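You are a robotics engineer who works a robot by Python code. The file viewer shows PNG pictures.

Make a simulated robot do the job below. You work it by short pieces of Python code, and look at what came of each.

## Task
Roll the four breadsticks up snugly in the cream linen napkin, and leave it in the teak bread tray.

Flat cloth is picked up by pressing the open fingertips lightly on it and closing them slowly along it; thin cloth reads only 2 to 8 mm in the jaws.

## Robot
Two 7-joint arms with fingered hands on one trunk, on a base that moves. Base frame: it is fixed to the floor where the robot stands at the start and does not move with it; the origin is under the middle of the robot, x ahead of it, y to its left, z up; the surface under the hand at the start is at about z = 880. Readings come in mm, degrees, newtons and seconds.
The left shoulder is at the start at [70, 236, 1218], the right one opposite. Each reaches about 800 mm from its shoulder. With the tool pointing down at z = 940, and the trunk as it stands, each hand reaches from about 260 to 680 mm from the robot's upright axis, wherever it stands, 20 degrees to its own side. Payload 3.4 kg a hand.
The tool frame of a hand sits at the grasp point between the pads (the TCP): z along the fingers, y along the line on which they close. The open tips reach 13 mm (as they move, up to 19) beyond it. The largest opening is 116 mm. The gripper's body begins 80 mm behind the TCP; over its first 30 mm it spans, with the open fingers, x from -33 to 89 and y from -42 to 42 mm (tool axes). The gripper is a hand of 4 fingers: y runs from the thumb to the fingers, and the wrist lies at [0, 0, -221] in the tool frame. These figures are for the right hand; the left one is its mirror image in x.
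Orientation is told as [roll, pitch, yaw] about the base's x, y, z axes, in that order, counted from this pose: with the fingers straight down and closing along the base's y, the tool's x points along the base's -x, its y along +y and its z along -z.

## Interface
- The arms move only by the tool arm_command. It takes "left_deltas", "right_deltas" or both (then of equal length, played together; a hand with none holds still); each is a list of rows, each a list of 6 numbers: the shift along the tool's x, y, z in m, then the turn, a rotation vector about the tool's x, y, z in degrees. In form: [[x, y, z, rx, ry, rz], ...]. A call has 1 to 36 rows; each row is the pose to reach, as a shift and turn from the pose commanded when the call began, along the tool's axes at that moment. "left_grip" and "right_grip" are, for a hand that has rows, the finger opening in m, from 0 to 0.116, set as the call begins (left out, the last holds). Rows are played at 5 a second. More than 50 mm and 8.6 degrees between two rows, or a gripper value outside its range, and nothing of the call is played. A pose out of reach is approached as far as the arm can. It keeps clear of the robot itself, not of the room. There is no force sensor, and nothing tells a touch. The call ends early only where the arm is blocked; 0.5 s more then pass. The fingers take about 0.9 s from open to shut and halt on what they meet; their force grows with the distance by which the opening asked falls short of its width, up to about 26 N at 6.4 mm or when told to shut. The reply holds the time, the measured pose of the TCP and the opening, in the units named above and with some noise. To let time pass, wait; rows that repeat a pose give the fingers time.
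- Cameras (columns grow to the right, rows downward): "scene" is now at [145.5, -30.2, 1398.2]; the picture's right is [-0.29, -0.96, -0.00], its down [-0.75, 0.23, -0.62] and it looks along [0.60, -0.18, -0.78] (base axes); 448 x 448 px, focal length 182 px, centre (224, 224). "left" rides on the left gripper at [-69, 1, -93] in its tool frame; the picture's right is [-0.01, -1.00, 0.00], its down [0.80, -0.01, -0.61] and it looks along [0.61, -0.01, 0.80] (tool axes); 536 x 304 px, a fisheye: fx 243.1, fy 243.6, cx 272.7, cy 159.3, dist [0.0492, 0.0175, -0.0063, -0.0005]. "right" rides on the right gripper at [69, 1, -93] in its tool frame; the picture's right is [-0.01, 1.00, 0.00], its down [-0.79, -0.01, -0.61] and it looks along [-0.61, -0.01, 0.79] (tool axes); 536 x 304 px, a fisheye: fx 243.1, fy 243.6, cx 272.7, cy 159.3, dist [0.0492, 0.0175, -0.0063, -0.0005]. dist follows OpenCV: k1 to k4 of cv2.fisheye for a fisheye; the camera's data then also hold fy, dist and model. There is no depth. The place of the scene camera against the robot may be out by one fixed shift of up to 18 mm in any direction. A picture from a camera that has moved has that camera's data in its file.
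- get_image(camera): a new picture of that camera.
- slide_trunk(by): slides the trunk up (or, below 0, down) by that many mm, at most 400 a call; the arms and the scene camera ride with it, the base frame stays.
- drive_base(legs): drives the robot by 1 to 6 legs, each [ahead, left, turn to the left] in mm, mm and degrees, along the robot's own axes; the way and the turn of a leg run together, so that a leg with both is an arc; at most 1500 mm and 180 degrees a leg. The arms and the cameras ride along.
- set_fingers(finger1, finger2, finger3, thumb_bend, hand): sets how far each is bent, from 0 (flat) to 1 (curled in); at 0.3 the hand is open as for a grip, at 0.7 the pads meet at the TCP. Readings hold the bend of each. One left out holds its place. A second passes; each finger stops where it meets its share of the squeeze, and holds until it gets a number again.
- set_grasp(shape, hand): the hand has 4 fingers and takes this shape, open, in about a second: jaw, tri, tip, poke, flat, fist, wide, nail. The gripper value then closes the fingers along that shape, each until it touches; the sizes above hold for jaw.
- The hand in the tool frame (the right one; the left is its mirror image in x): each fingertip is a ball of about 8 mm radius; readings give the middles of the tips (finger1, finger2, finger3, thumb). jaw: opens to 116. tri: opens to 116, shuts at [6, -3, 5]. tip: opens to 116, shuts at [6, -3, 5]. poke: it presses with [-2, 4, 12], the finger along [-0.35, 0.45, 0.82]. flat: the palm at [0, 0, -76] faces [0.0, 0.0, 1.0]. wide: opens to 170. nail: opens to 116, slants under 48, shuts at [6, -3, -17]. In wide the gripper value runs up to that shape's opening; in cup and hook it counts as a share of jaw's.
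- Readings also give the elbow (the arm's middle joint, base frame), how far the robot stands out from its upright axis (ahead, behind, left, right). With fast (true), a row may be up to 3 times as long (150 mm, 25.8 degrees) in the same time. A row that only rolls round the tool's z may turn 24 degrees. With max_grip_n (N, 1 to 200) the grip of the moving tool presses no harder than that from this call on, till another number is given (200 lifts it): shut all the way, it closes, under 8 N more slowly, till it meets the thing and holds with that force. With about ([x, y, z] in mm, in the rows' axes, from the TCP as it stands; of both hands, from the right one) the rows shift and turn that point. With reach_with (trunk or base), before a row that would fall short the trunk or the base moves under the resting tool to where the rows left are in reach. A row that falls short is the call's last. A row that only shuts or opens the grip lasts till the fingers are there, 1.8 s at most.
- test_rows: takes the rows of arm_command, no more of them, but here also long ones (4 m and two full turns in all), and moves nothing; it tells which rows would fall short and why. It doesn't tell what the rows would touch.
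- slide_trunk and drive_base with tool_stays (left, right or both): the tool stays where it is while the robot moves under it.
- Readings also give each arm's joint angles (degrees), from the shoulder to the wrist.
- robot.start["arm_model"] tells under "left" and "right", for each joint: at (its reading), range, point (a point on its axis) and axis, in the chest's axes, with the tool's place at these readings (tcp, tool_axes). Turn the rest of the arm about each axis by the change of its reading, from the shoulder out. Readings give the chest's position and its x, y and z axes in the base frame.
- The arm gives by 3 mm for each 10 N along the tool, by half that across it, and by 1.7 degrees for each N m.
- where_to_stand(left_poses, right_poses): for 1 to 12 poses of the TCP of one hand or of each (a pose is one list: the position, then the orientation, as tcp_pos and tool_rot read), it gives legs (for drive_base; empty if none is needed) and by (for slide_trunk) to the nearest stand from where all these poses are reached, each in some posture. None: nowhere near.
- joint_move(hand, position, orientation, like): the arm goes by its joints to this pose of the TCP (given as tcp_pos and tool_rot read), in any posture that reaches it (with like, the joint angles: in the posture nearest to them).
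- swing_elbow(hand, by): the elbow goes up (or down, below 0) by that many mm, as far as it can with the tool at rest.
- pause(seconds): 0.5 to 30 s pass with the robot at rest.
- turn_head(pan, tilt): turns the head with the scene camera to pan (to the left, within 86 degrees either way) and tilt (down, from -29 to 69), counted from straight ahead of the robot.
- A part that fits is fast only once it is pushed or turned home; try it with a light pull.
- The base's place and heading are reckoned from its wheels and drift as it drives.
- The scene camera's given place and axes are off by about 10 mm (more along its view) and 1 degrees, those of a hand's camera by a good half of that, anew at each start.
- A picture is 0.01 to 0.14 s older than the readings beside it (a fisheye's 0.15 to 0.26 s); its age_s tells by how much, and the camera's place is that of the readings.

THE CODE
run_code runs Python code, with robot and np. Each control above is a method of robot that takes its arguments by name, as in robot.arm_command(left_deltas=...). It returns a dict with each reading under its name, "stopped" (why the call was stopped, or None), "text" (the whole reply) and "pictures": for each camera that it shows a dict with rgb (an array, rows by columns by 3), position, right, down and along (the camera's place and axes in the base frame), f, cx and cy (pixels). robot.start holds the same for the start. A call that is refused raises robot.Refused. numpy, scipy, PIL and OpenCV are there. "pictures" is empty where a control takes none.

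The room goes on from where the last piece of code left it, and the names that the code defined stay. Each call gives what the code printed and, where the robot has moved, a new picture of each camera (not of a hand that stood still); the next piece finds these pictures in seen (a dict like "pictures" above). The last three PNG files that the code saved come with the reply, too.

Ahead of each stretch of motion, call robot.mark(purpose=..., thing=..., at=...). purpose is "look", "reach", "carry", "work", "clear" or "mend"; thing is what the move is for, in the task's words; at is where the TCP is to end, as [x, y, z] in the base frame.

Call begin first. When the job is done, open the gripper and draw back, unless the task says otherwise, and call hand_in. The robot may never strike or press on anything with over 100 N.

Request:
begin()

```text
The code runs in /workdir/runs/start0.
clock: 0.0
left_tcp_pos: [474.4, -4.1, 1215.0]
left_tool_rot: [0.0, 0.0, 0.0]
left_finger_gap: 116.0
left_shape: jaw
left_bend: [0.3, 0.3, 0.3, 0.3]
left_fingertips: [[-19.6, 65.9, 5.7], [18.9, 66.0, 4.4], [18.4, -66.4, 5.3], [-19.3, -66.0, 4.1]]
left_joint angles: [111.1, 6.6, -78.3, 65.9, -75.6, 110.8, -25.9]
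left_elbow: [324.5, 240.7, 1322.9]
right_tcp_pos: [319.9, -419.7, 1173.0]
right_tool_rot: [0.0, 0.0, 0.0]
right_finger_gap: 115.6
right_shape: jaw
right_bend: [0.3, 0.3, 0.3, 0.3]
right_fingertips: [[19.1, 65.7, 3.9], [-19.0, 65.5, 4.9], [-19.1, -65.9, 5.1], [18.7, -66.5, 4.9]]
right_joint angles: [53.2, 98.9, -22.1, 116.3, 110.1, -115.0, -64.9]
right_elbow: [62.0, -509.3, 1259.2]
trunk travel left (down, up): [-725.0, 215.0]
robot x, y, heading: [-0.9, -0.3, 0.0]
stands out: [570.0, 263.0, 307.0, 576.0]
chest position: [3.0, -1.0, 1218.8]
chest axes: [[1.0, 0.0, -0.0022], [0.0, 1.0, 0.0016], [0.0022, -0.0016, 1.0]]
head pan, tilt: [-16.8, 51.2]
at 0 s; pictures: scene, right, left
```

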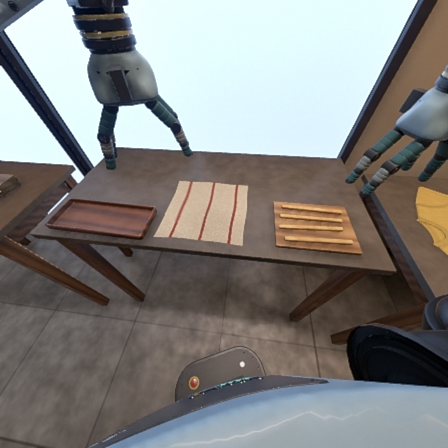

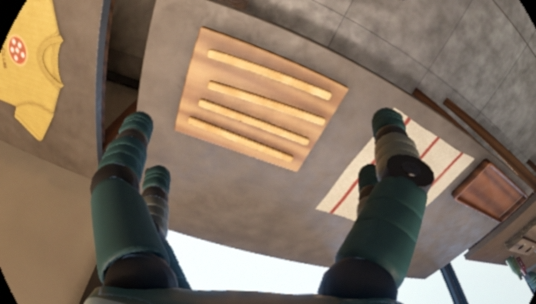

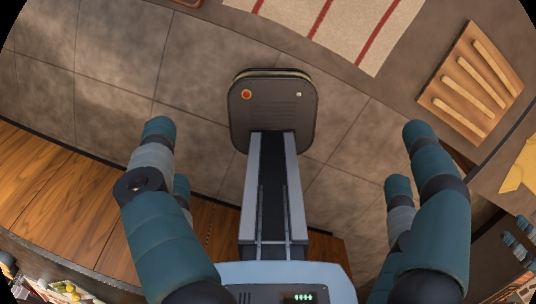

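```python
from PIL import Image
import cv2, json
s=robot.start
print(s.keys())
for k,v in s['pictures'].items():
    print(k,{a:b for a,b in v.items() if a!='rgb'})
def save(p,name,sc=3,crop=None):
    im=p['rgb'] if isinstance(p,dict) else p
    if crop: im=im[crop[1]:crop[3],crop[0]:crop[2]]
    Image.fromarray(im).resize((int(im.shape[1]*sc),int(im.shape[0]*sc)),Image.BICUBIC).save(name)
save(s['pictures']['scene'],'a.png',3,(0,120,448,320))
save(s['pictures']['right'],'b.png',2.5)
save(s['pictures']['left'],'c.png',2.5)
print(s['arm_model'])
print([x for x in dir(robot) if not x.startswith('_')])
```

```text
dict_keys(['stopped', 'text', 'clock', 'left_tcp_pos', 'left_tool_rot', 'left_finger_gap', 'left_shape', 'left_bend', 'left_fingertips', 'left_joint angles', 'left_elbow', 'right_tcp_pos', 'right_tool_rot', 'right_finger_gap', 'right_shape', 'right_bend', 'right_fingertips', 'right_joint angles', 'right_elbow', 'trunk travel left (down, up)', 'robot x, y, heading', 'stands out', 'chest position', 'chest axes', 'head pan, tilt', 'pictures', 'arm_model'])
scene {'position': array([ 145.5,  -30.2, 1398.2]), 'right': array([-2.897e-01, -9.571e-01, -9.000e-04]), 'down': array([-0.7475,  0.2268, -0.6244]), 'along': array([ 0.5978, -0.1802, -0.7811]), 'f': 181.7, 'cx': 224.0, 'cy': 224.0, 'age_s': 0.034}
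right {'position': array([ 251.9, -420. , 1266.6]), 'right': array([ 0.0087,  1.    , -0.0013]), 'down': array([ 0.7962, -0.0061,  0.6049]), 'along': array([ 0.6049, -0.0063, -0.7963]), 'f': 243.1, 'cx': 272.7, 'cy': 159.3, 'fy': 243.6, 'dist': array([ 0.0492,  0.0175, -0.0063, -0.0005]), 'model': 'fisheye', 'age_s': 0.241}
left {'position': array([ 543. ,   -3.1, 1307.5]), 'right': array([ 0.0071, -1.    , -0.002 ]), 'down': array([-0.794 , -0.0068,  0.6078]), 'along': array([-0.6079, -0.0027, -0.794 ]), 'f': 243.1, 'cx': 272.7, 'cy': 159.3, 'fy': 243.6, 'dist': array([ 0.0492,  0.0175, -0.0063, -0.0005]), 'model': 'fisheye', 'age_s': 0.249}
{'left': {'at': [111.13, 6.55, -78.3, 65.89, -75.61, 110.77, -25.86], 'range': [[-66.0, 170.0], [-23.0, 147.0], [-147.0, 147.0], [2.0, 144.0], [-164.0, 164.0], [-115.0, 115.0], [-172.0, 172.0]], 'point': [[67.3, 171.1, 0.0], [67.3, 238.0, -0.1], [143.2, 247.5, 29.4], [321.4, 241.5, 104.9], [384.7, 174.3, 146.4], [468.5, 0.7, 220.3], [468.7, 0.6, 165.3]], 'axis': [[0.0, -1.0, 0.0016], [-0.3625, 0.0015, 0.932], [-0.9259, -0.1147, -0.36], [0.3766, -0.2029, -0.9039], [-0.4061, 0.8408, -0.3579], [0.9001, 0.4357, 0.0023], [-0.0036, 0.0022, 1.0]], 'slides': [False, False, False, False, False, False, False], 'tcp': [469.3, 0.3, -1.1], 'tool_axes': [[-1.0, 0.0005, -0.0036], [0.0005, 1.0, -0.0022], [0.0036, -0.0022, -1.0]]}, 'right': {'at': [53.16, 98.9, -22.13, 116.31, 110.06, -115.04, -64.89], 'range': [[-66.0, 170.0], [-23.0, 147.0], [-147.0, 147.0], [2.0, 144.0], [-164.0, 164.0], [-115.0, 115.0], [-172.0, 172.0]], 'point': [[67.3, -167.2, 0.5], [67.3, -234.1, 0.6], [57.1, -315.2, 8.3], [57.8, -505.9, 41.3], [144.9, -494.5, 91.5], [313.9, -414.8, 179.2], [314.1, -415.0, 124.2]], 'axis': [[0.0, -1.0, 0.0016], [-0.5978, -0.0013, -0.8017], [-0.1241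, -0.9878, 0.0941], [-0.5085, 0.1447, 0.8488], [0.8188, 0.3863, 0.4247], [0.4247, -0.9053, 0.0047], [0.0035, -0.0036, -1.0]], 'slides': [False, False, False, False, False, False, False], 'tcp': [314.7, -415.6, -42.2], 'tool_axes': [[-1.0, -0.0004, -0.0035], [-0.0004, 1.0, -0.0036], [0.0035, -0.0036, -1.0]]}}
['Refused', 'start']
at 0 s; pictures: a.png, b.png, c.png
```

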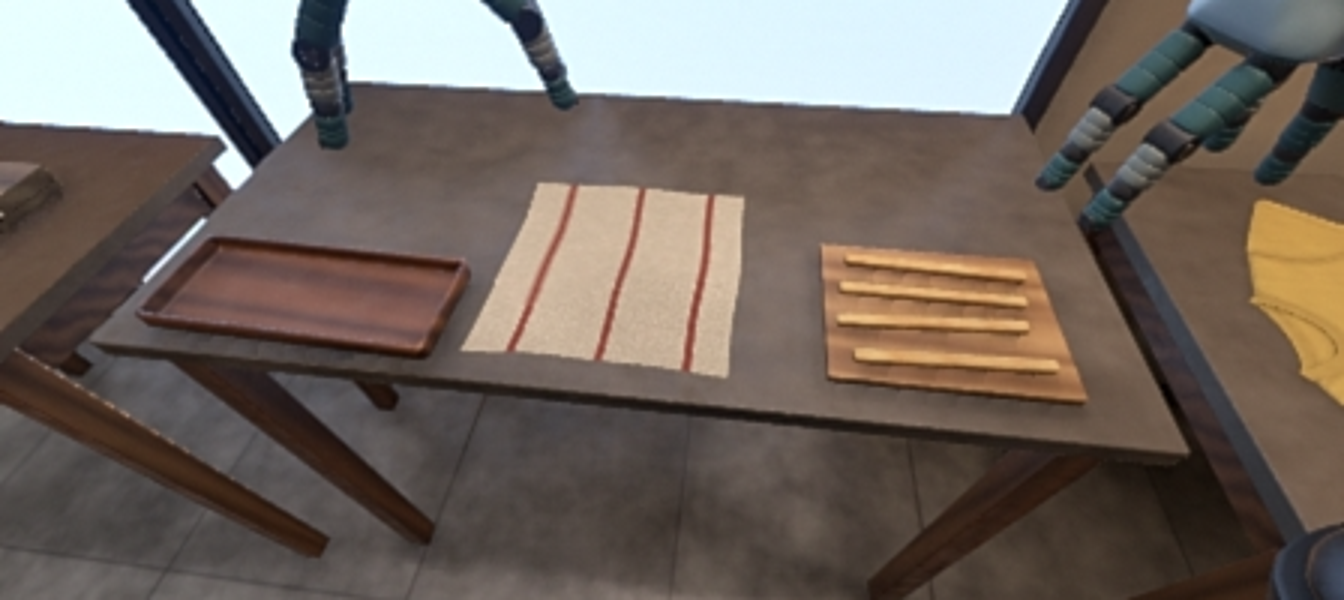

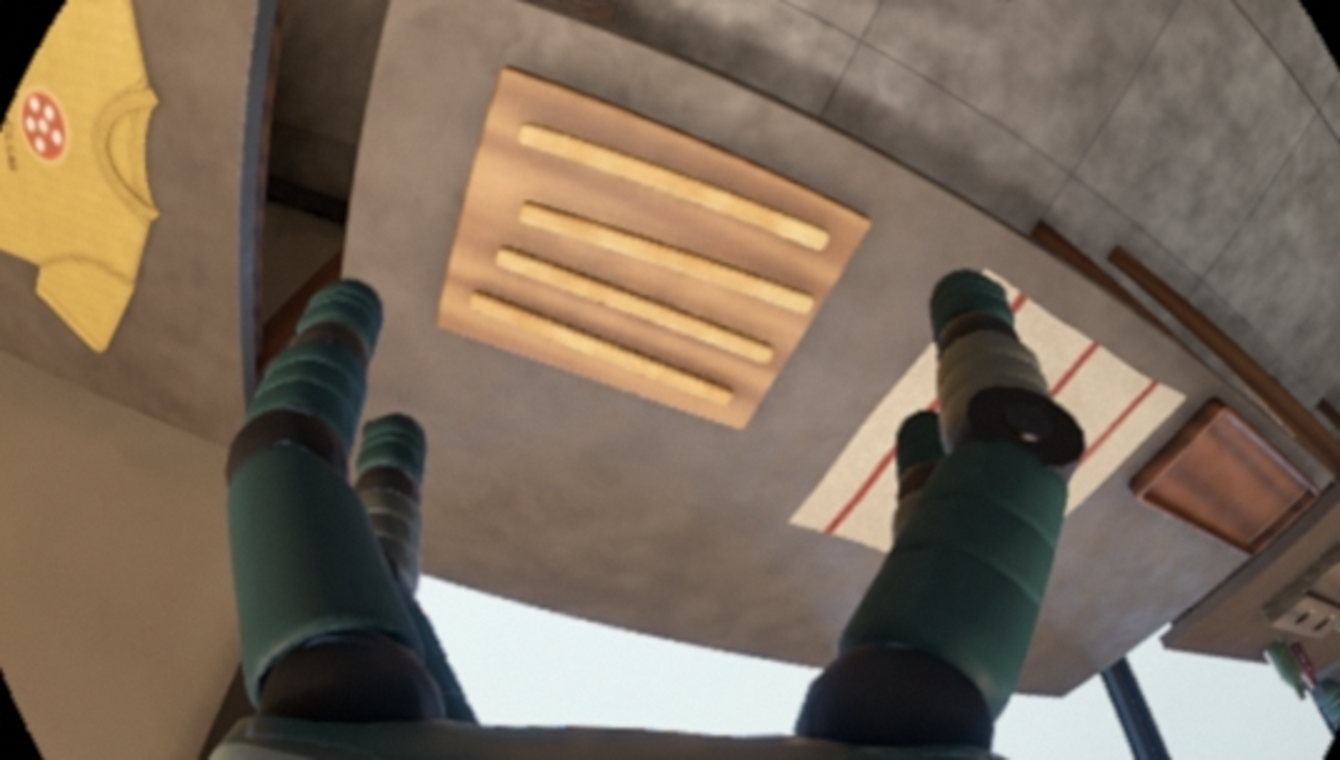

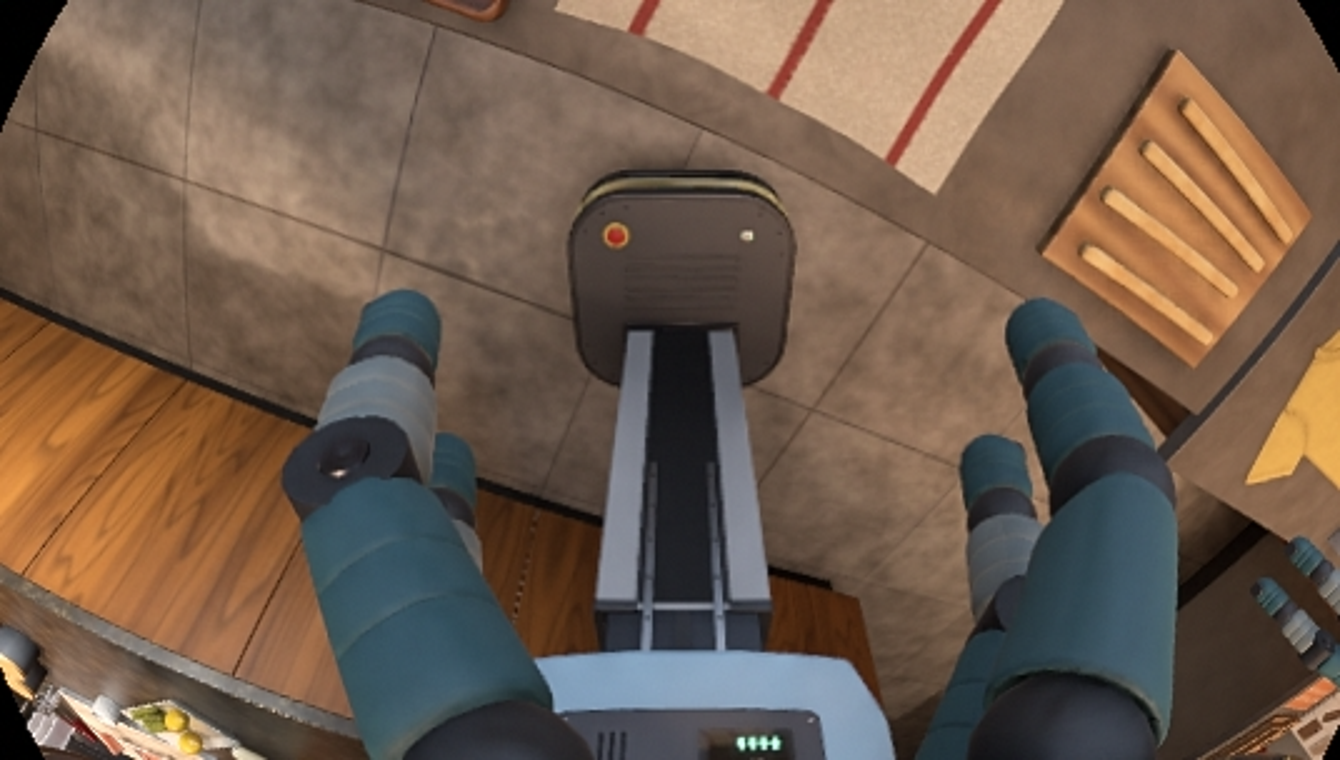

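```python
from scipy.spatial.transform import Rotation as Rot
from PIL import ImageDraw
def ray(p,u,v):
    if p.get('model')=='fisheye':
        K=np.array([[p['f'],0,p['cx']],[0,p['fy'],p['cy']],[0,0,1.]])
        xd=(u-p['cx'])/p['f']; yd=(v-p['cy'])/p['fy']; td=np.hypot(xd,yd); th=td; k=p['dist']
        for _ in range(20):
            f=th*(1+k[0]*th**2+k[1]*th**4+k[2]*th**6+k[3]*th**8)-td
            df=1+3*k[0]*th**2+5*k[1]*th**4+7*k[2]*th**6+9*k[3]*th**8
            th-=f/df
        d=np.array([np.sin(th)*xd/max(td,1e-9),np.sin(th)*yd/max(td,1e-9),np.cos(th)])
    else:
        d=np.array([(u-p['cx'])/p['f'],(v-p['cy'])/p['f'],1.])
    w=d[0]*np.array(p['right'])+d[1]*np.array(p['down'])+d[2]*np.array(p['along'])
    return np.array(p['position'],float),w/np.linalg.norm(w)
def onz(p,u,v,z):
    o,d=ray(p,u,v); return o+d*(z-o[2])/d[2]
def proj(p,P):
    P=np.asarray(P,float); d=P-np.array(p['position'])
    x=d@np.array(p['right']); y=d@np.array(p['down']); z=d@np.array(p['along'])
    if p.get('model')=='fisheye':
        r=np.hypot(x,y); th=np.arctan2(r,z); k=p['dist']
        td=th*(1+k[0]*th**2+k[1]*th**4+k[2]*th**6+k[3]*th**8)
        td=np.where(th>1.6,50,td)
        return np.stack([p['cx']+p['f']*td*x/np.maximum(r,1e-9),p['cy']+p['fy']*td*y/np.maximum(r,1e-9)],-1)
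    z=np.where(z<1,1e-3,z)
    return np.stack([p['cx']+p['f']*x/z,p['cy']+p['f']*y/z],-1)
def tri(obs):
    A=np.zeros((3,3));b=np.zeros(3);rs=[]
    for p,u,v in obs:
        o,d=ray(p,u,v);M=np.eye(3)-np.outer(d,d);A+=M;b+=M@o;rs.append((o,M))
    X=np.linalg.solve(A,b); return X.round(1),[round(float(np.linalg.norm(M@(X-o))),1) for o,M in rs]
def top(p,name,z,xr,yr,res=1.0,grid=50):
    xs=np.arange(xr[1],xr[0],-res); ys=np.arange(yr[1],yr[0],-res)
    X,Y=np.meshgrid(xs,ys,indexing='ij'); P=np.stack([X,Y,np.full_like(X,z,dtype=float)],-1)
    uv=proj(p,P).astype(np.float32)
    im=cv2.remap(np.ascontiguousarray(p['rgb']),uv[...,0],uv[...,1],cv2.INTER_CUBIC)
    I=Image.fromarray(im); D=ImageDraw.Draw(I,'RGBA')
    if grid:
      for x in range(int(np.ceil(xr[0]/grid))*grid,int(xr[1])+1,grid):
        r=(xr[1]-x)/res; D.line([(0,r),(I.width,r)],fill=(0,255,255,70)); D.text((2,r-10),str(x),fill=(0,255,255,255))
      for y in range(int(np.ceil(yr[0]/grid))*grid,int(yr[1])+1,grid):
        c=(yr[1]-y)/res; D.line([(c,0),(c,I.height)],fill=(0,255,255,70)); D.text((c+2,2),str(y),fill=(0,255,255,255))
    if name: I.save(name)
    return I
P0=s['pictures']
for n,k in zip('abc',['scene','right','left']):
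    top(P0[k],n+'.png',880,(100,950),(-750,550),1.0)
# board corners
sc=lambda u,v:(P0['scene'],u/3-.33,v/3+120-.33)
R=lambda u,v:(P0['right'],u/2.5-.3,v/2.5-.3)
L=lambda u,v:(P0['left'],u/2.5-.3,v/2.5-.3)
print(tri([sc(829,377),R(870,220),L(1042,250)]))
print(tri([sc(822,244),R(742,428),L(1176,50)]))
print(tri([sc(1086,400),R(505,67),L(1196,366)]))
print(tri([sc(1033,260),R(438,324),L(1311,214)]))
print('napkin')
print(tri([sc(727,377),R(985,270),L(935,193)]))
print(tri([sc(462,349),R(1185,397),L(556,10)]))
print(tri([sc(744,197),R(790,521)]))
```

```text
(array([ 388.6, -289.2,  895.4]), [11.1, 9.4, 9.0])
(array([ 563. , -366.2,  900.8]), [14.7, 10.3, 10.6])
(array([ 286. , -516.2,  907. ]), [4.1, 5.5, 6.5])
(array([ 458.8, -590.3,  908.9]), [9.9, 6.0, 9.1])
napkin
(array([ 424.9, -188.7,  886. ]), [13.1, 11.3, 10.7])
(array([544.,  83., 886.]), [16.4, 12.4, 11.4])
(array([ 721.9, -315.8,  866.9]), [8.6, 8.6])
at 0 s; pictures: a.png, b.png, c.png
```

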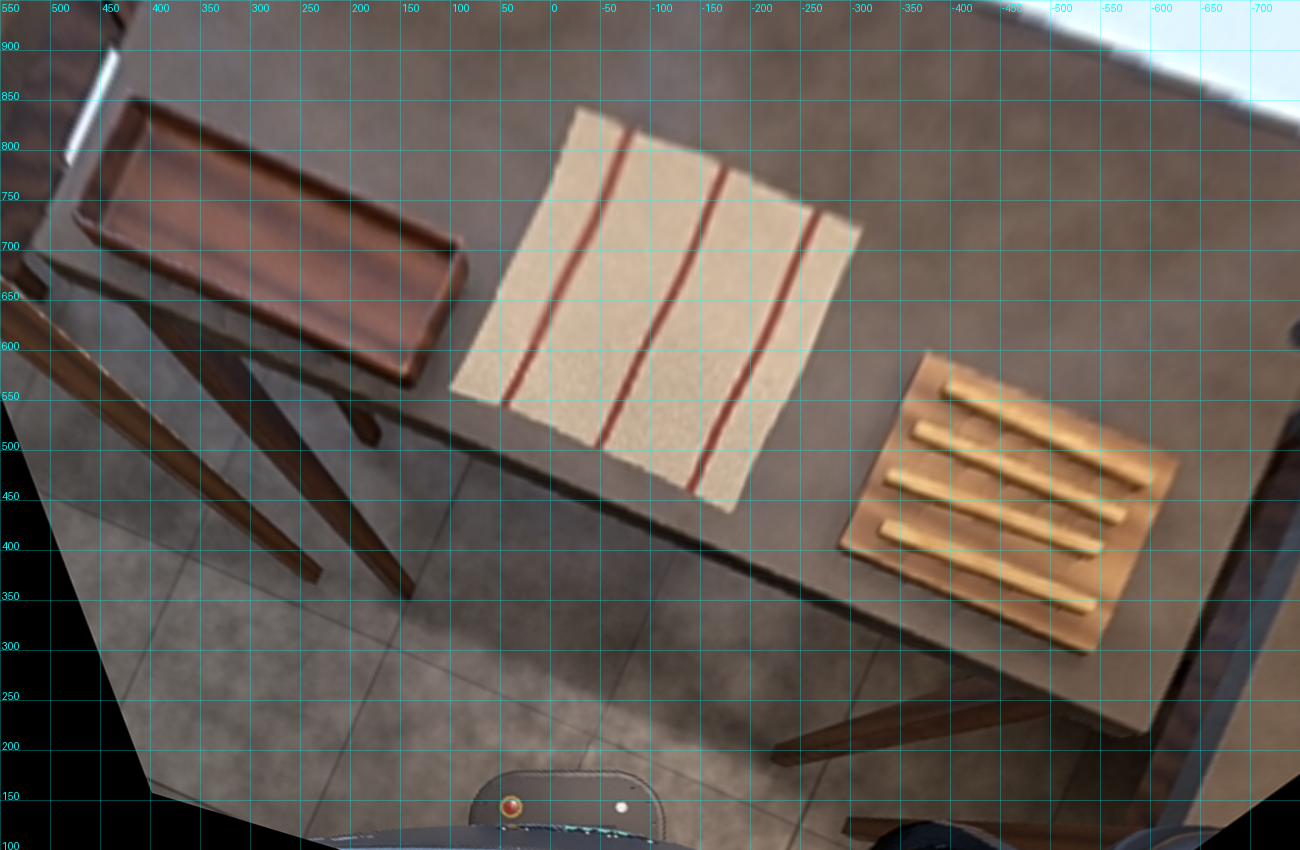

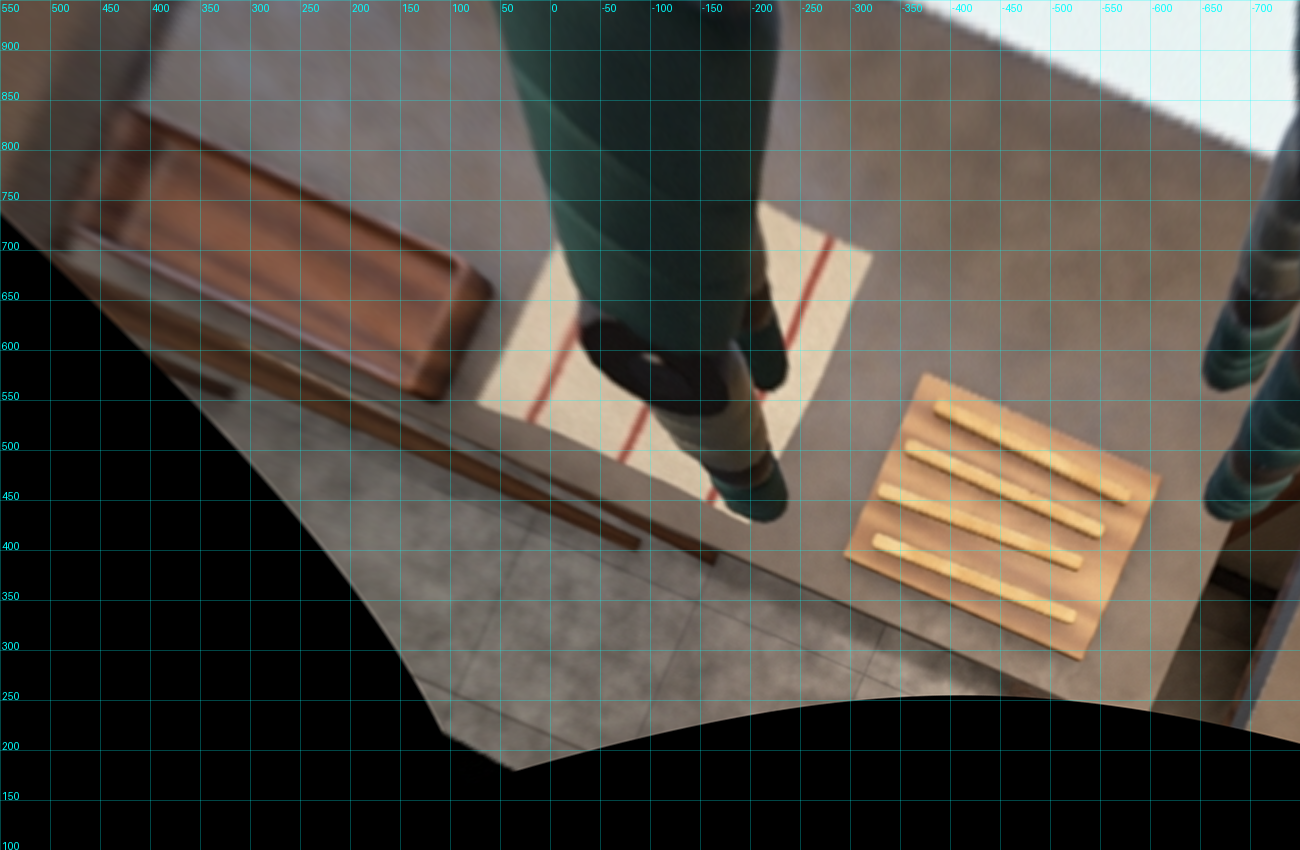

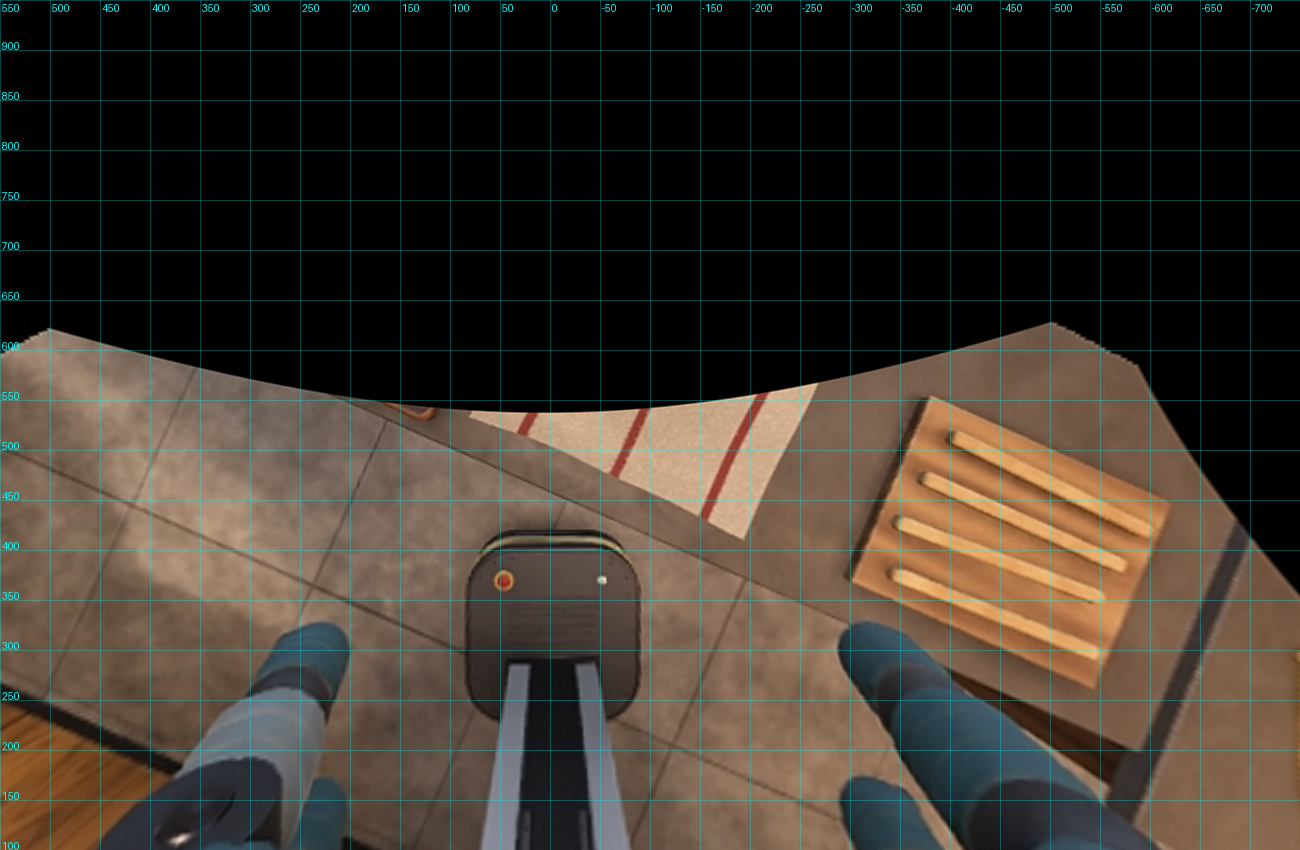

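```python
from scipy.optimize import least_squares
AM=s['arm_model']
def fk(h,q):
    m=AM[h]; Rm=np.eye(3); t=np.zeros(3); pts=[]
    for i in range(7):
        a=np.array(m['axis'][i],float); a/=np.linalg.norm(a); p=np.array(m['point'][i],float)
        pts.append(Rm@p+t)
        Ri=Rot.from_rotvec(a*np.radians(q[i]-m['at'][i])).as_matrix()
        t=Rm@(p-Ri@p)+t; Rm=Rm@Ri
    return Rm@np.array(m['tcp'])+t, Rm@np.array(m['tool_axes']).T, pts
R0=np.diag([-1.,1,-1])
def Rrpy(r): return Rot.from_euler('xyz',r,degrees=True).as_matrix()@R0
def rpyR(Rm): return Rot.from_matrix(Rm@R0.T).as_euler('xyz',degrees=True)
def Rz(a): return Rot.from_euler('z',a,degrees=True).as_matrix()
def Ry(a): return Rot.from_euler('y',a,degrees=True).as_matrix()
def Rx(a): return Rot.from_euler('x',a,degrees=True).as_matrix()
def ik(h,p,Rm,q0,w=0.02):
    rg=np.array(AM[h]['range']); mid=rg.mean(1); half=(rg[:,1]-rg[:,0])/2
    def f(q):
        a,b,_=fk(h,q)
        return np.r_[a-p,Rot.from_matrix(b@Rm.T).as_rotvec()*300,w*(q-q0)*0.3,2*((q-mid)/half)**5]
    r=least_squares(f,np.clip(q0,rg[:,0]+.1,rg[:,1]-.1),bounds=(rg[:,0],rg[:,1]))
    return r.x,np.linalg.norm(r.fun[:6])
# tilt>0: wrist leans toward the robot
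for h,sg in(('left',1),('right',-1)):
  for yaw in (90,-90):
    for x in (400,500,600):
        q=np.array(AM[h]['at'],float)
        q,e=ik(h,np.array([x,sg*68,900-1218.]),Rz(yaw/2)@R0,q)
        out=[]
        for tilt in (0,-45,0,45,75):
            q,e=ik(h,np.array([x,sg*68,900-1218.]),Ry(-tilt)@Rz(yaw)@R0,q)
            out.append((tilt,round(e,1),q.round().astype(int).tolist(),int(fk(h,q)[2][3][2]+1218)))
        print(h,yaw,x); [print('   ',o) for o in out[1:]]
print(onz(P0['left'],272,68,250),onz(P0['left'],272,68,150))
```

```text
left 90 400
    (-45, np.float64(0.0), [83, 7, -114, 53, -50, 100, 41], 1173)
    (0, np.float64(0.0), [85, 30, -102, 108, -99, 77, 79], 1191)
    (45, np.float64(0.0), [94, 20, -129, 131, -153, 85, 129], 1218)
    (75, np.float64(9.9), [90, -7, -147, 122, -164, 112, 155], 1193)
left 90 500
    (-45, np.float64(45.4), [78, -10, -113, 11, -56, 111, 23], 1151)
    (0, np.float64(83.1), [78, -20, -93, 2, -91, 88, 22], 1164)
    (45, np.float64(0.0), [90, 26, -121, 114, -152, 72, 111], 1203)
    (75, np.float64(16.4), [96, -3, -147, 109, -164, 93, 150], 1222)
left 90 600
    (-45, np.float64(123.3), [80, -7, -106, 11, -64, 107, 21], 1165)
    (0, np.float64(8.4), [80, -16, -92, 2, -91, 81, 19], 1171)
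    (45, np.float64(122.9), [70, -23, -90, 2, -130, 46, 46], 1137)
    (75, np.float64(19.5), [95, -1, -147, 90, -164, 74, 145], 1220)
left -90 400
    (-45, np.float64(0.0), [82, 8, -112, 53, -52, 101, -138], 1169)
    (0, np.float64(0.0), [85, 30, -102, 108, -99, 78, -101], 1191)
    (45, np.float64(0.0), [97, 18, -131, 131, -152, 84, -48], 1231)
    (75, np.float64(10.0), [90, -7, -147, 122, -164, 112, -25], 1193)
left -90 500
    (-45, np.float64(45.3), [78, -10, -110, 11, -58, 112, -157], 1151)
    (0, np.float64(83.2), [78, -20, -93, 2, -91, 88, -158], 1165)
    (45, np.float64(0.0), [91, 25, -121, 114, -151, 72, -68], 1206)
    (75, np.float64(16.4), [96, -3, -147, 109, -164, 93, -30], 1222)
left -90 600
    (-45, np.float64(123.2), [80, -7, -105, 11, -64, 107, -159], 1165)
    (0, np.float64(8.5), [80, -16, -92, 2, -91, 81, -161], 1171)
    (45, np.float64(123.0), [70, -23, -90, 2, -130, 46, -134], 1136)
    (75, np.float64(19.5), [95, -1, -147, 90, -164, 74, -35], 1220)
right 90 400
    (-45, np.float64(0.0), [80, 9, -107, 53, 124, -102, -137], 1162)
    (0, np.float64(0.0), [84, 31, -101, 109, 80, -79, -101], 1186)
    (45, np.float64(0.0), [63, 35, -104, 131, 10, -94, -78], 1105)
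    (75, np.float64(0.0), [11, 34, -78, 122, -57, -80, -93], 982)
right 90 500
    (-45, np.float64(44.6), [77, -9, -105, 11, 116, -112, -157], 1151)
    (0, np.float64(84.2), [78, -20, -84, 2, 80, -88, -158], 1168)
    (45, np.float64(0.0), [59, 34, -89, 115, 14, -81, -93], 1093)
    (75, np.float64(0.0), [30, 32, -80, 110, -40, -75, -88], 1008)
right 90 600
    (-45, np.float64(122.7), [79, -7, -99, 11, 109, -108, -159], 1165)
    (0, np.float64(9.3), [80, -16, -87, 2, 84, -81, -162], 1174)
    (45, np.float64(124.0), [70, -23, -90, 2, 49, -46, -133], 1137)
    (75, np.float64(120.9), [47, -23, -90, 2, -52, -48, -44], 1054)
right -90 400
    (-45, np.float64(0.0), [81, 9, -109, 53, 125, -102, 42], 1165)
    (0, np.float64(0.0), [84, 31, -101, 109, 80, -79, 79], 1186)
    (45, np.float64(0.0), [61, 35, -102, 131, 9, -94, 100], 1097)
    (75, np.float64(0.0), [10, 34, -76, 122, -57, -79, 86], 981)
right -90 500
    (-45, np.float64(44.6), [77, -9, -106, 11, 118, -112, 23], 1151)
    (0, np.float64(84.2), [78, -20, -84, 2, 80, -88, 22], 1168)
    (45, np.float64(0.0), [56, 34, -87, 115, 13, -82, 85], 1084)
    (75, np.float64(0.0), [28, 31, -77, 110, -41, -74, 90], 1002)
right -90 600
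    (-45, np.float64(122.7), [79, -7, -95, 11, 105, -108, 21], 1165)
    (0, np.float64(9.3), [80, -16, -85, 2, 82, -81, 18], 1174)
    (45, np.float64(124.0), [70, -23, -90, 2, 49, -46, 47], 1137)
    (75, np.float64(120.9), [47, -23, -90, 2, -52, -48, 136], 1054)
[ 2.37410007e+02 -7.17369265e-02  2.50000000e+02] [208.51260829   0.21462365 150.        ]
at 0 s; pictures: none, as the robot has not moved
```

```python
th=-23.8
d=Rz(-th/2)[:2,:2]@np.array([216.,56.])/np.sinc(np.radians(th/2)/np.pi)
print(d)
robot.mark(purpose="reach",thing="breadsticks",at=[340,-584,1173])
r=robot.drive_base(legs=[[float(d[0]),float(d[1]),th]])
print(r['text'])
```

```text
[201.25430238 100.05439626]
clock: 2.2
left_tcp_pos: [644.4, -145.1, 1214.3]
left_tool_rot: [0.1, 0.1, -24.5]
left_finger_gap: 116.0
left_shape: jaw
left_bend: [0.3, 0.3, 0.3, 0.3]
left_fingertips: [[-19.6, 65.9, 5.7], [18.9, 66.0, 4.4], [18.4, -66.4, 5.3], [-19.3, -66.0, 4.1]]
left_joint angles: [111.1, 6.5, -78.3, 65.7, -75.6, 110.8, -25.9]
left_elbow: [608.6, 138.4, 1322.3]
right_tcp_pos: [333.0, -460.5, 1172.8]
right_tool_rot: [0.0, 0.2, -24.2]
right_finger_gap: 115.6
right_shape: jaw
right_bend: [0.3, 0.3, 0.3, 0.3]
right_fingertips: [[19.1, 65.7, 3.9], [-19.0, 65.5, 4.9], [-19.1, -65.9, 5.1], [18.7, -66.5, 4.9]]
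right_joint angles: [53.1, 98.7, -22.0, 116.2, 110.0, -115.2, -64.8]
right_elbow: [57.1, -434.2, 1259.6]
trunk travel left (down, up): [-725.0, 215.0]
robot x, y, heading: [209.9, 52.3, -24.4]
stands out: [572.0, 263.0, 308.0, 575.0]
chest position: [214.7, 51.0, 1218.3]
chest axes: [[0.911, -0.4123, -0.0034], [0.4123, 0.911, 0.0013], [0.0026, -0.0026, 1.0]]
head pan, tilt: [-16.8, 51.2]
at 2 s; pictures: scene, right, left
```

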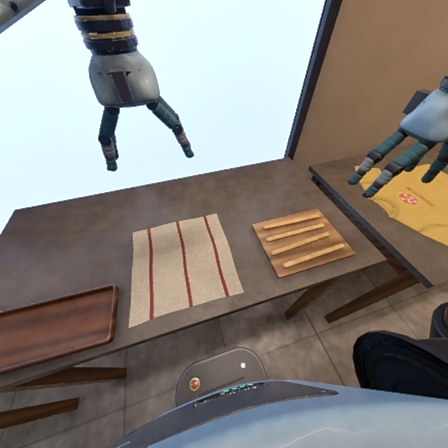

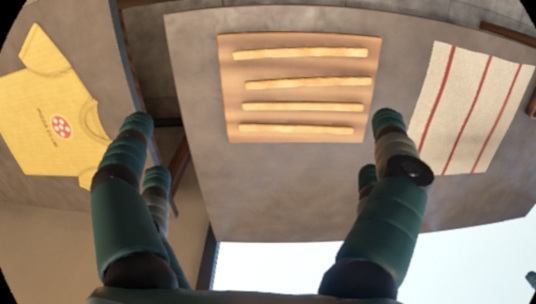

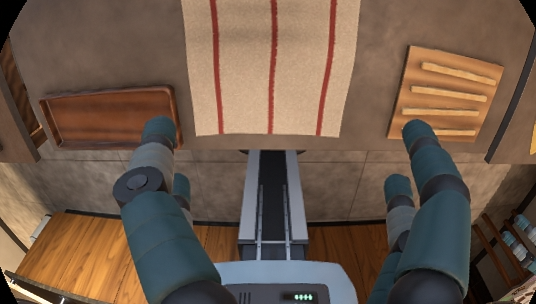

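```python
HW=-24.0; OW=np.array([209.9,52.3,0]); RW=Rz(HW)
def toB(p): return RW@np.asarray(p,float)+OW
def toW(p): return RW.T@(np.asarray(p,float)-OW)
def camW(p):
    q=dict(p); q['position']=toW(p['position'])
    for k in('right','down','along'): q[k]=RW.T@np.array(p[k])
    return q
def SW(): return {k:camW(v) for k,v in seen.items()}
P1=SW(); P0w={k:camW(v) for k,v in P0.items()}
for n,k in zip('abc',['scene','right','left']):
    top(P1[k],n+'.png',880,(200,700),(-600,600),0.9)
```

```text
at 2 s; pictures: a.png, b.png, c.png
```

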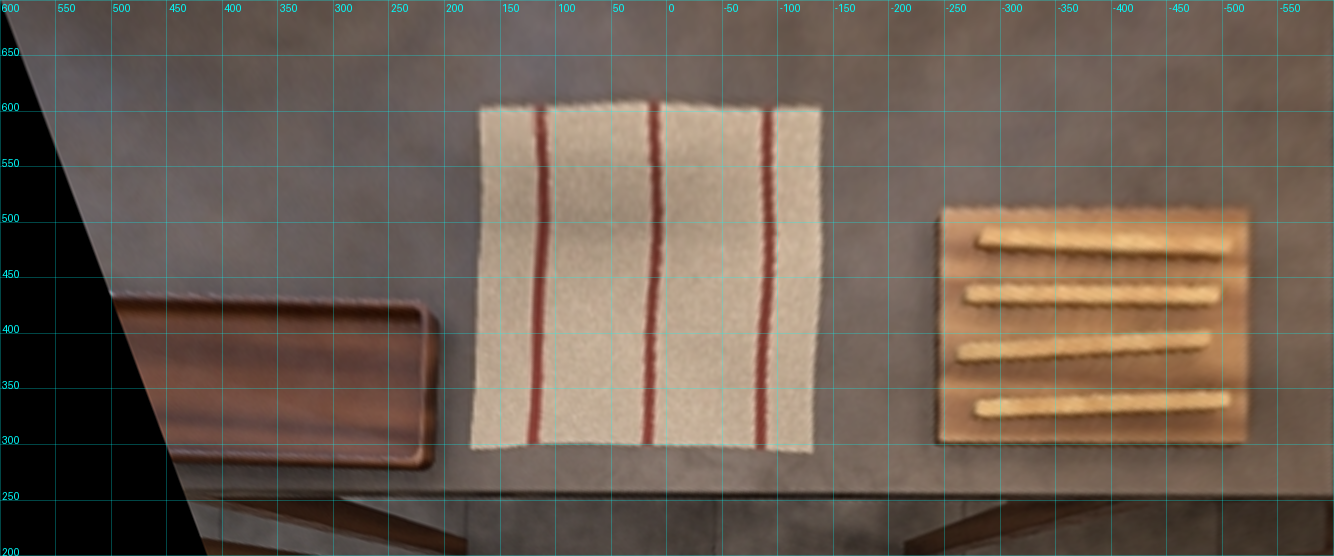

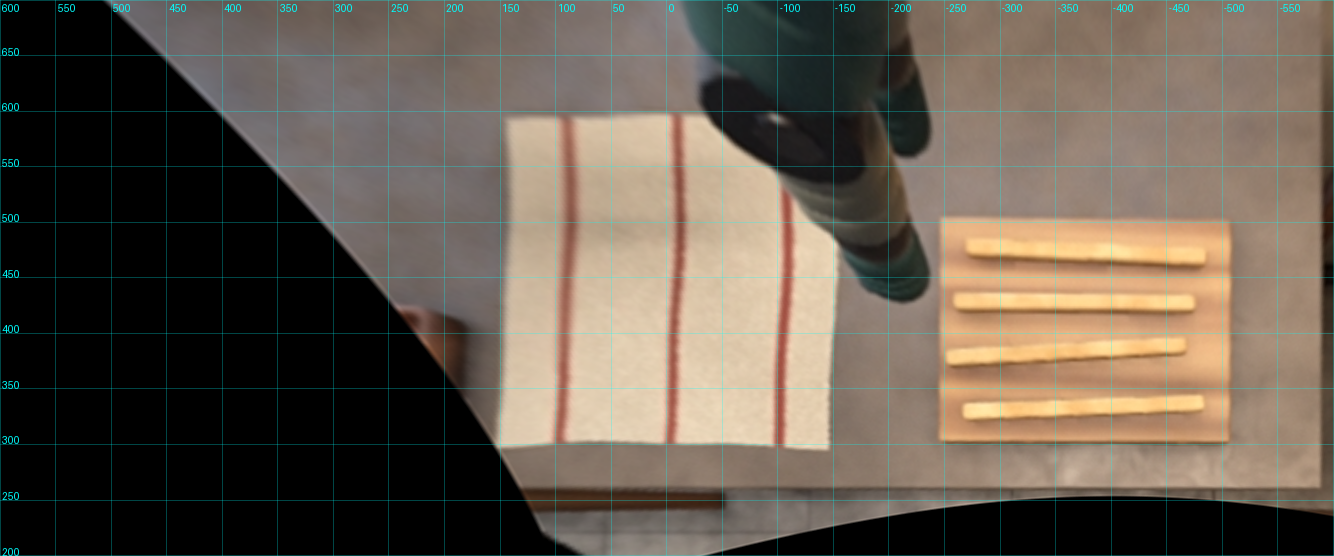

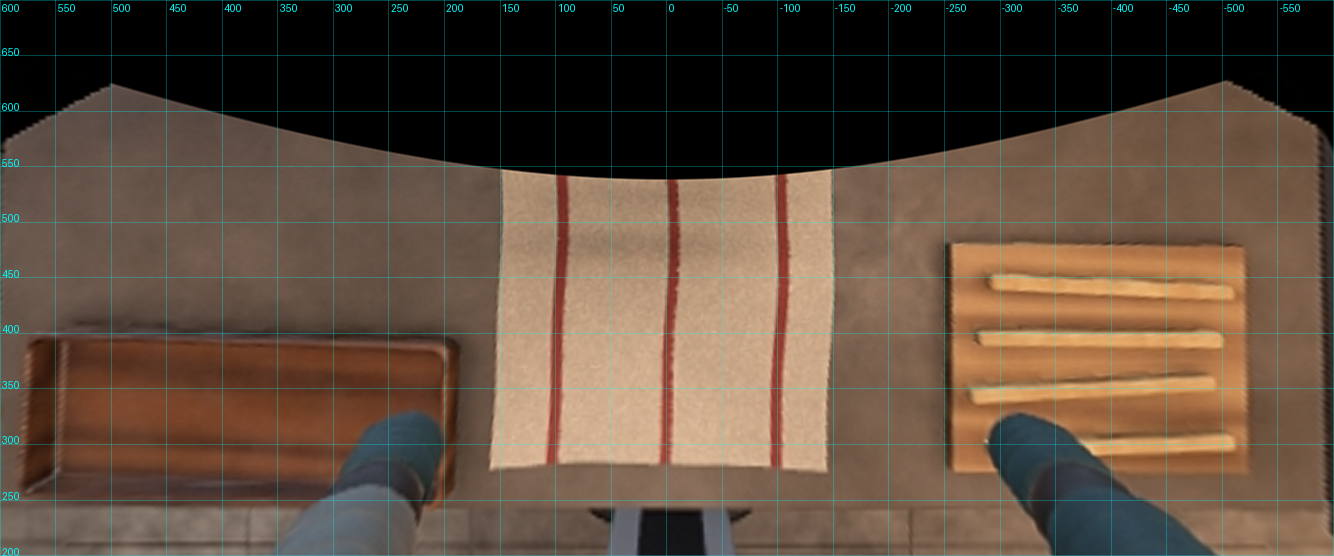

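```python
from scipy.spatial.transform import Slerp
from scipy.interpolate import CubicSpline, PchipInterpolator
def meas(r,h): return toW(r[h+'_tcp_pos']), RW.T@Rrpy(r[h+'_tool_rot'])
def readings(n=5):
    return [robot.get_image(camera='scene') for _ in range(n)]
g=robot.get_image(camera='scene'); print(g['text'])
def TR(tilt=0,yaw=90,lean=0): return Rx(lean)@Ry(-tilt)@Rz(yaw)@R0   # tilt>0: wrist toward the robot
CMD={h:meas(r,h) for h in('left','right')}
def path(h,wps,n=None,step=35,rstep=7,ease=True,start=None):
    """smooth path through waypoints [(p,R)], from the commanded pose"""
    st=start or CMD[h]
    P=np.array([st[0]]+[np.array(w[0],float) for w in wps]); Rs=Rot.from_matrix([st[1]]+[w[1] for w in wps])
    dl=np.linalg.norm(np.diff(P,axis=0),axis=1); da=np.degrees((Rs[:-1].inv()*Rs[1:]).magnitude())
    T=np.r_[0,np.cumsum(np.maximum(np.maximum(dl/step,da/rstep),1e-3))]
    if n is None: n=max(1,int(np.ceil(T[-1]*(1.2 if ease else 1))))
    x=np.arange(1,n+1)/n
    if ease: x=x-0.2*np.sin(2*np.pi*x)/(2*np.pi)
    t=np.clip(x*T[-1],0,T[-1])
    pp=PchipInterpolator(T,P)(t); rr=Slerp(T,Rs)(t).as_matrix()
    return list(zip(pp,rr))
def rows(h,poses):
    p0,Rm=CMD[h]
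    return [[float(v) for v in np.r_[Rm.T@(np.asarray(p)-p0)/1000,np.degrees(Rot.from_matrix(Rm.T@Q).as_rotvec())]] for p,Q in poses]
def show(r,hs=('left','right')):
    for h in hs:
        p,Q=meas(r,h); print(h,'W',p.round(1),'err',(p-CMD[h][0]).round(1),'rot err',np.degrees(Rot.from_matrix(Q@CMD[h][1].T).as_rotvec()).round(1),'gap',r[h+'_finger_gap'],'q',r[h+'_joint angles'])
    print('stopped',r['stopped'],'clock',r['clock'],'chest z',r['chest position'][2])
def go(left=None,right=None,lg=None,rg=None,test=False,quiet=False,**kw):
    a=dict(kw)
    if left is not None: a['left_deltas']=rows('left',left)
    if right is not None: a['right_deltas']=rows('right',right)
    if test:
        t=robot.test_rows(**a); print(t['text']); return t
    if lg is not None: a['left_grip']=lg/1000
    if rg is not None: a['right_grip']=rg/1000
    r=robot.arm_command(**a)
    if left is not None: CMD['left']=(np.array(left[-1][0],float),left[-1][1])
    if right is not None: CMD['right']=(np.array(right[-1][0],float),right[-1][1])
    global LAST; LAST=r
    if not quiet: show(r,[h for h,x in(('left',left),('right',right)) if x is not None])
    if r['stopped'] or 'short' in r['text']: print(r['text'])
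    return r
def mark(purpose,thing,at): robot.mark(purpose=purpose,thing=thing,at=[float(round(v)) for v in toB(at)])
print(CMD)
pa=path('right',[((380,-372,1010),TR())],rstep=10)
print(len(pa)); 
pa=path('right',[((380,-372,1010),TR())],n=13)
t=go(right=pa,test=True)
```

```text
taken
{'left': (array([ 477.22531469,   -3.60680192, 1214.3       ]), array([[-0.9999604 ,  0.00872957, -0.00173003],
       [ 0.00872652,  0.99996037,  0.00176049],
       [ 0.00174533,  0.00174533, -0.99999695]])), 'right': (array([ 321.03199641, -418.39682992, 1172.8       ]), array([[-9.99987815e-01,  3.49065142e-03, -3.49063015e-03],
       [ 3.49063015e-03,  9.99993908e-01,  1.21846473e-05],
       [ 3.49065142e-03,  0.00000000e+00, -9.99993908e-01]]))}
11
every row is in reach
right fingertips at the last pose, as now bent (base frame): [[335.0, -431.0, 1006.0], [350.0, -397.0, 1006.0], [471.0, -451.0, 1006.0], [455.0, -485.0, 1006.0]]
at 2 s; pictures: scene
```

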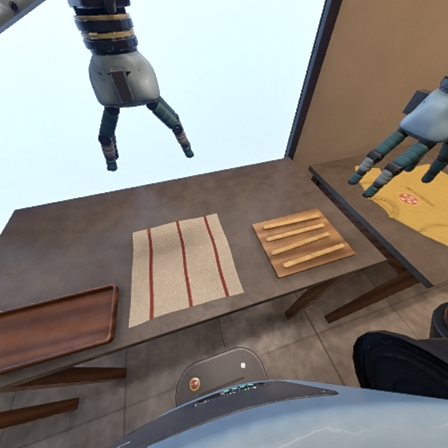

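```python
mark("reach","breadsticks",(352,-368,985))
r=go(right=path('right',[((352,-368,985),TR())],n=13),rg=90)
print(r['text'])
robot.pause(seconds=0.5) if False else None
def pic(c):
    return camW(robot.get_image(camera=c)['pictures'][c])
P2=pic('right'); save(P2,'a.png',2.5)
```

```text
right W [ 349.1 -368.3  985.5] err [-2.9 -0.3  0.5] rot err [-0.1 -0.1 -0.2] gap 89.5 q [38.3, 95.7, -42.3, 127.6, 91.0, -84.1, -146.4]
stopped None clock 5.5 chest z 1218.8
clock: 5.5
left_tcp_pos: [642.6, -144.0, 1215.1]
left_tool_rot: [0.1, 0.0, -24.5]
left_finger_gap: 116.0
left_shape: jaw
left_bend: [0.3, 0.3, 0.3, 0.3]
left_fingertips: [[-19.6, 65.9, 5.7], [18.9, 66.0, 4.4], [18.4, -66.4, 5.3], [-19.3, -66.0, 4.1]]
left_joint angles: [111.1, 6.5, -78.3, 65.9, -75.6, 110.8, -25.9]
left_elbow: [608.6, 138.4, 1322.3]
right_tcp_pos: [379.0, -426.1, 985.5]
right_tool_rot: [-0.1, 0.1, 65.8]
right_finger_gap: 89.5
right_shape: jaw
right_bend: [0.39, 0.39, 0.39, 0.39]
right_fingertips: [[18.8, 53.2, 4.7], [-19.0, 52.8, 5.3], [-18.8, -53.2, 5.2], [19.4, -52.9, 5.5]]
right_joint angles: [38.3, 95.7, -42.3, 127.6, 91.0, -84.1, -146.4]
right_elbow: [75.5, -445.4, 1236.9]
right joints allow a turn about the tool's z of: [310.0, -20.0]
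trunk travel left (down, up): [-725.0, 215.0]
robot x, y, heading: [209.9, 52.4, -24.4]
stands out: [571.0, 263.0, 308.0, 579.0]
chest position: [214.4, 50.2, 1218.8]
chest axes: [[0.911, -0.4125, -0.0023], [0.4125, 0.911, 0.0015], [0.0015, -0.0023, 1.0]]
head pan, tilt: [-16.8, 51.2]
at 5 s; pictures: scene, right, a.png
```

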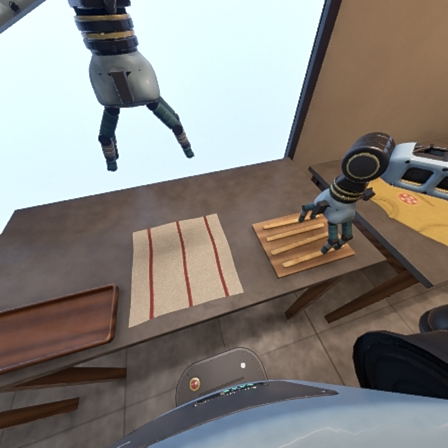

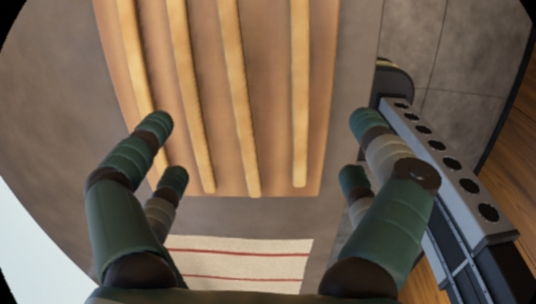

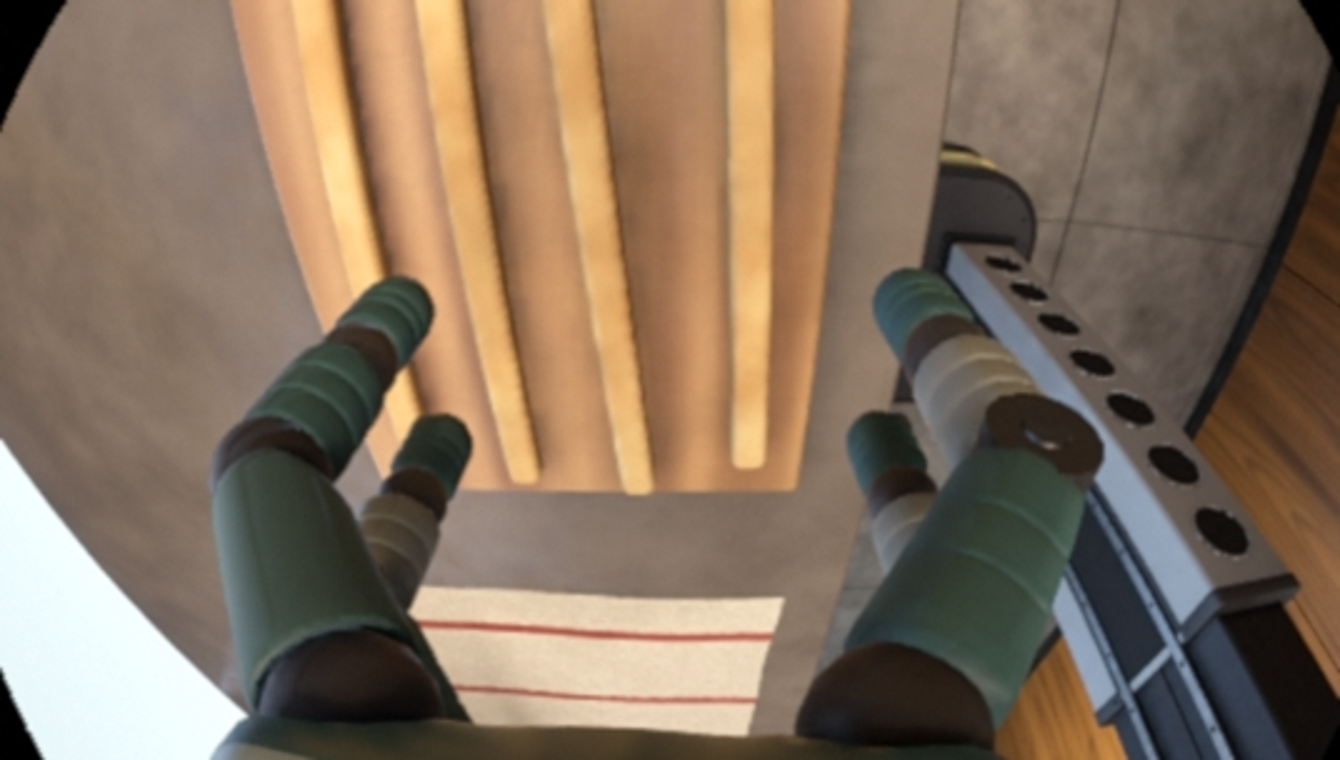

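```python
def pic(c,n=1):
    ps=[robot.get_image(camera=c)['pictures'][c] for _ in range(n)]
    q=dict(ps[-1]); q['rgb']=np.mean([p['rgb'] for p in ps],0).round().astype(np.uint8)
    for k in('position','right','down','along'): q[k]=np.mean([p[k] for p in ps],0)
    return camW(q)
def zoom(p,name,crop,sc=6,grid=10):
    im=p['rgb'][crop[1]:crop[3],crop[0]:crop[2]]
    I=Image.fromarray(im).resize((im.shape[1]*sc,im.shape[0]*sc),Image.BICUBIC); D=ImageDraw.Draw(I,'RGBA')
    if grid:
      for u in range(-(-crop[0]//grid)*grid,crop[2],grid):
        c=(u-crop[0]+.5)*sc; D.line([(c,0),(c,8)],fill=(0,255,255,255)); D.text((c+2,8),str(u),fill=(0,255,255,255))
      for v in range(-(-crop[1]//grid)*grid,crop[3],grid):
        c=(v-crop[1]+.5)*sc; D.line([(0,c),(8,c)],fill=(0,255,255,255)); D.text((10,c-5),str(v),fill=(0,255,255,255))
    if name: I.save(name)
    return I
P2=pic('right',4); L2=pic('left',4); S2=pic('scene',4)
zoom(P2,'a.png',(150,150,350,290),6)
zoom(P1['right'],'b.png',(210,20,536,190),4)
zoom(L2,'c.png',(380,35,520,155),8)
```

```text
at 5 s; pictures: a.png, b.png, c.png
```

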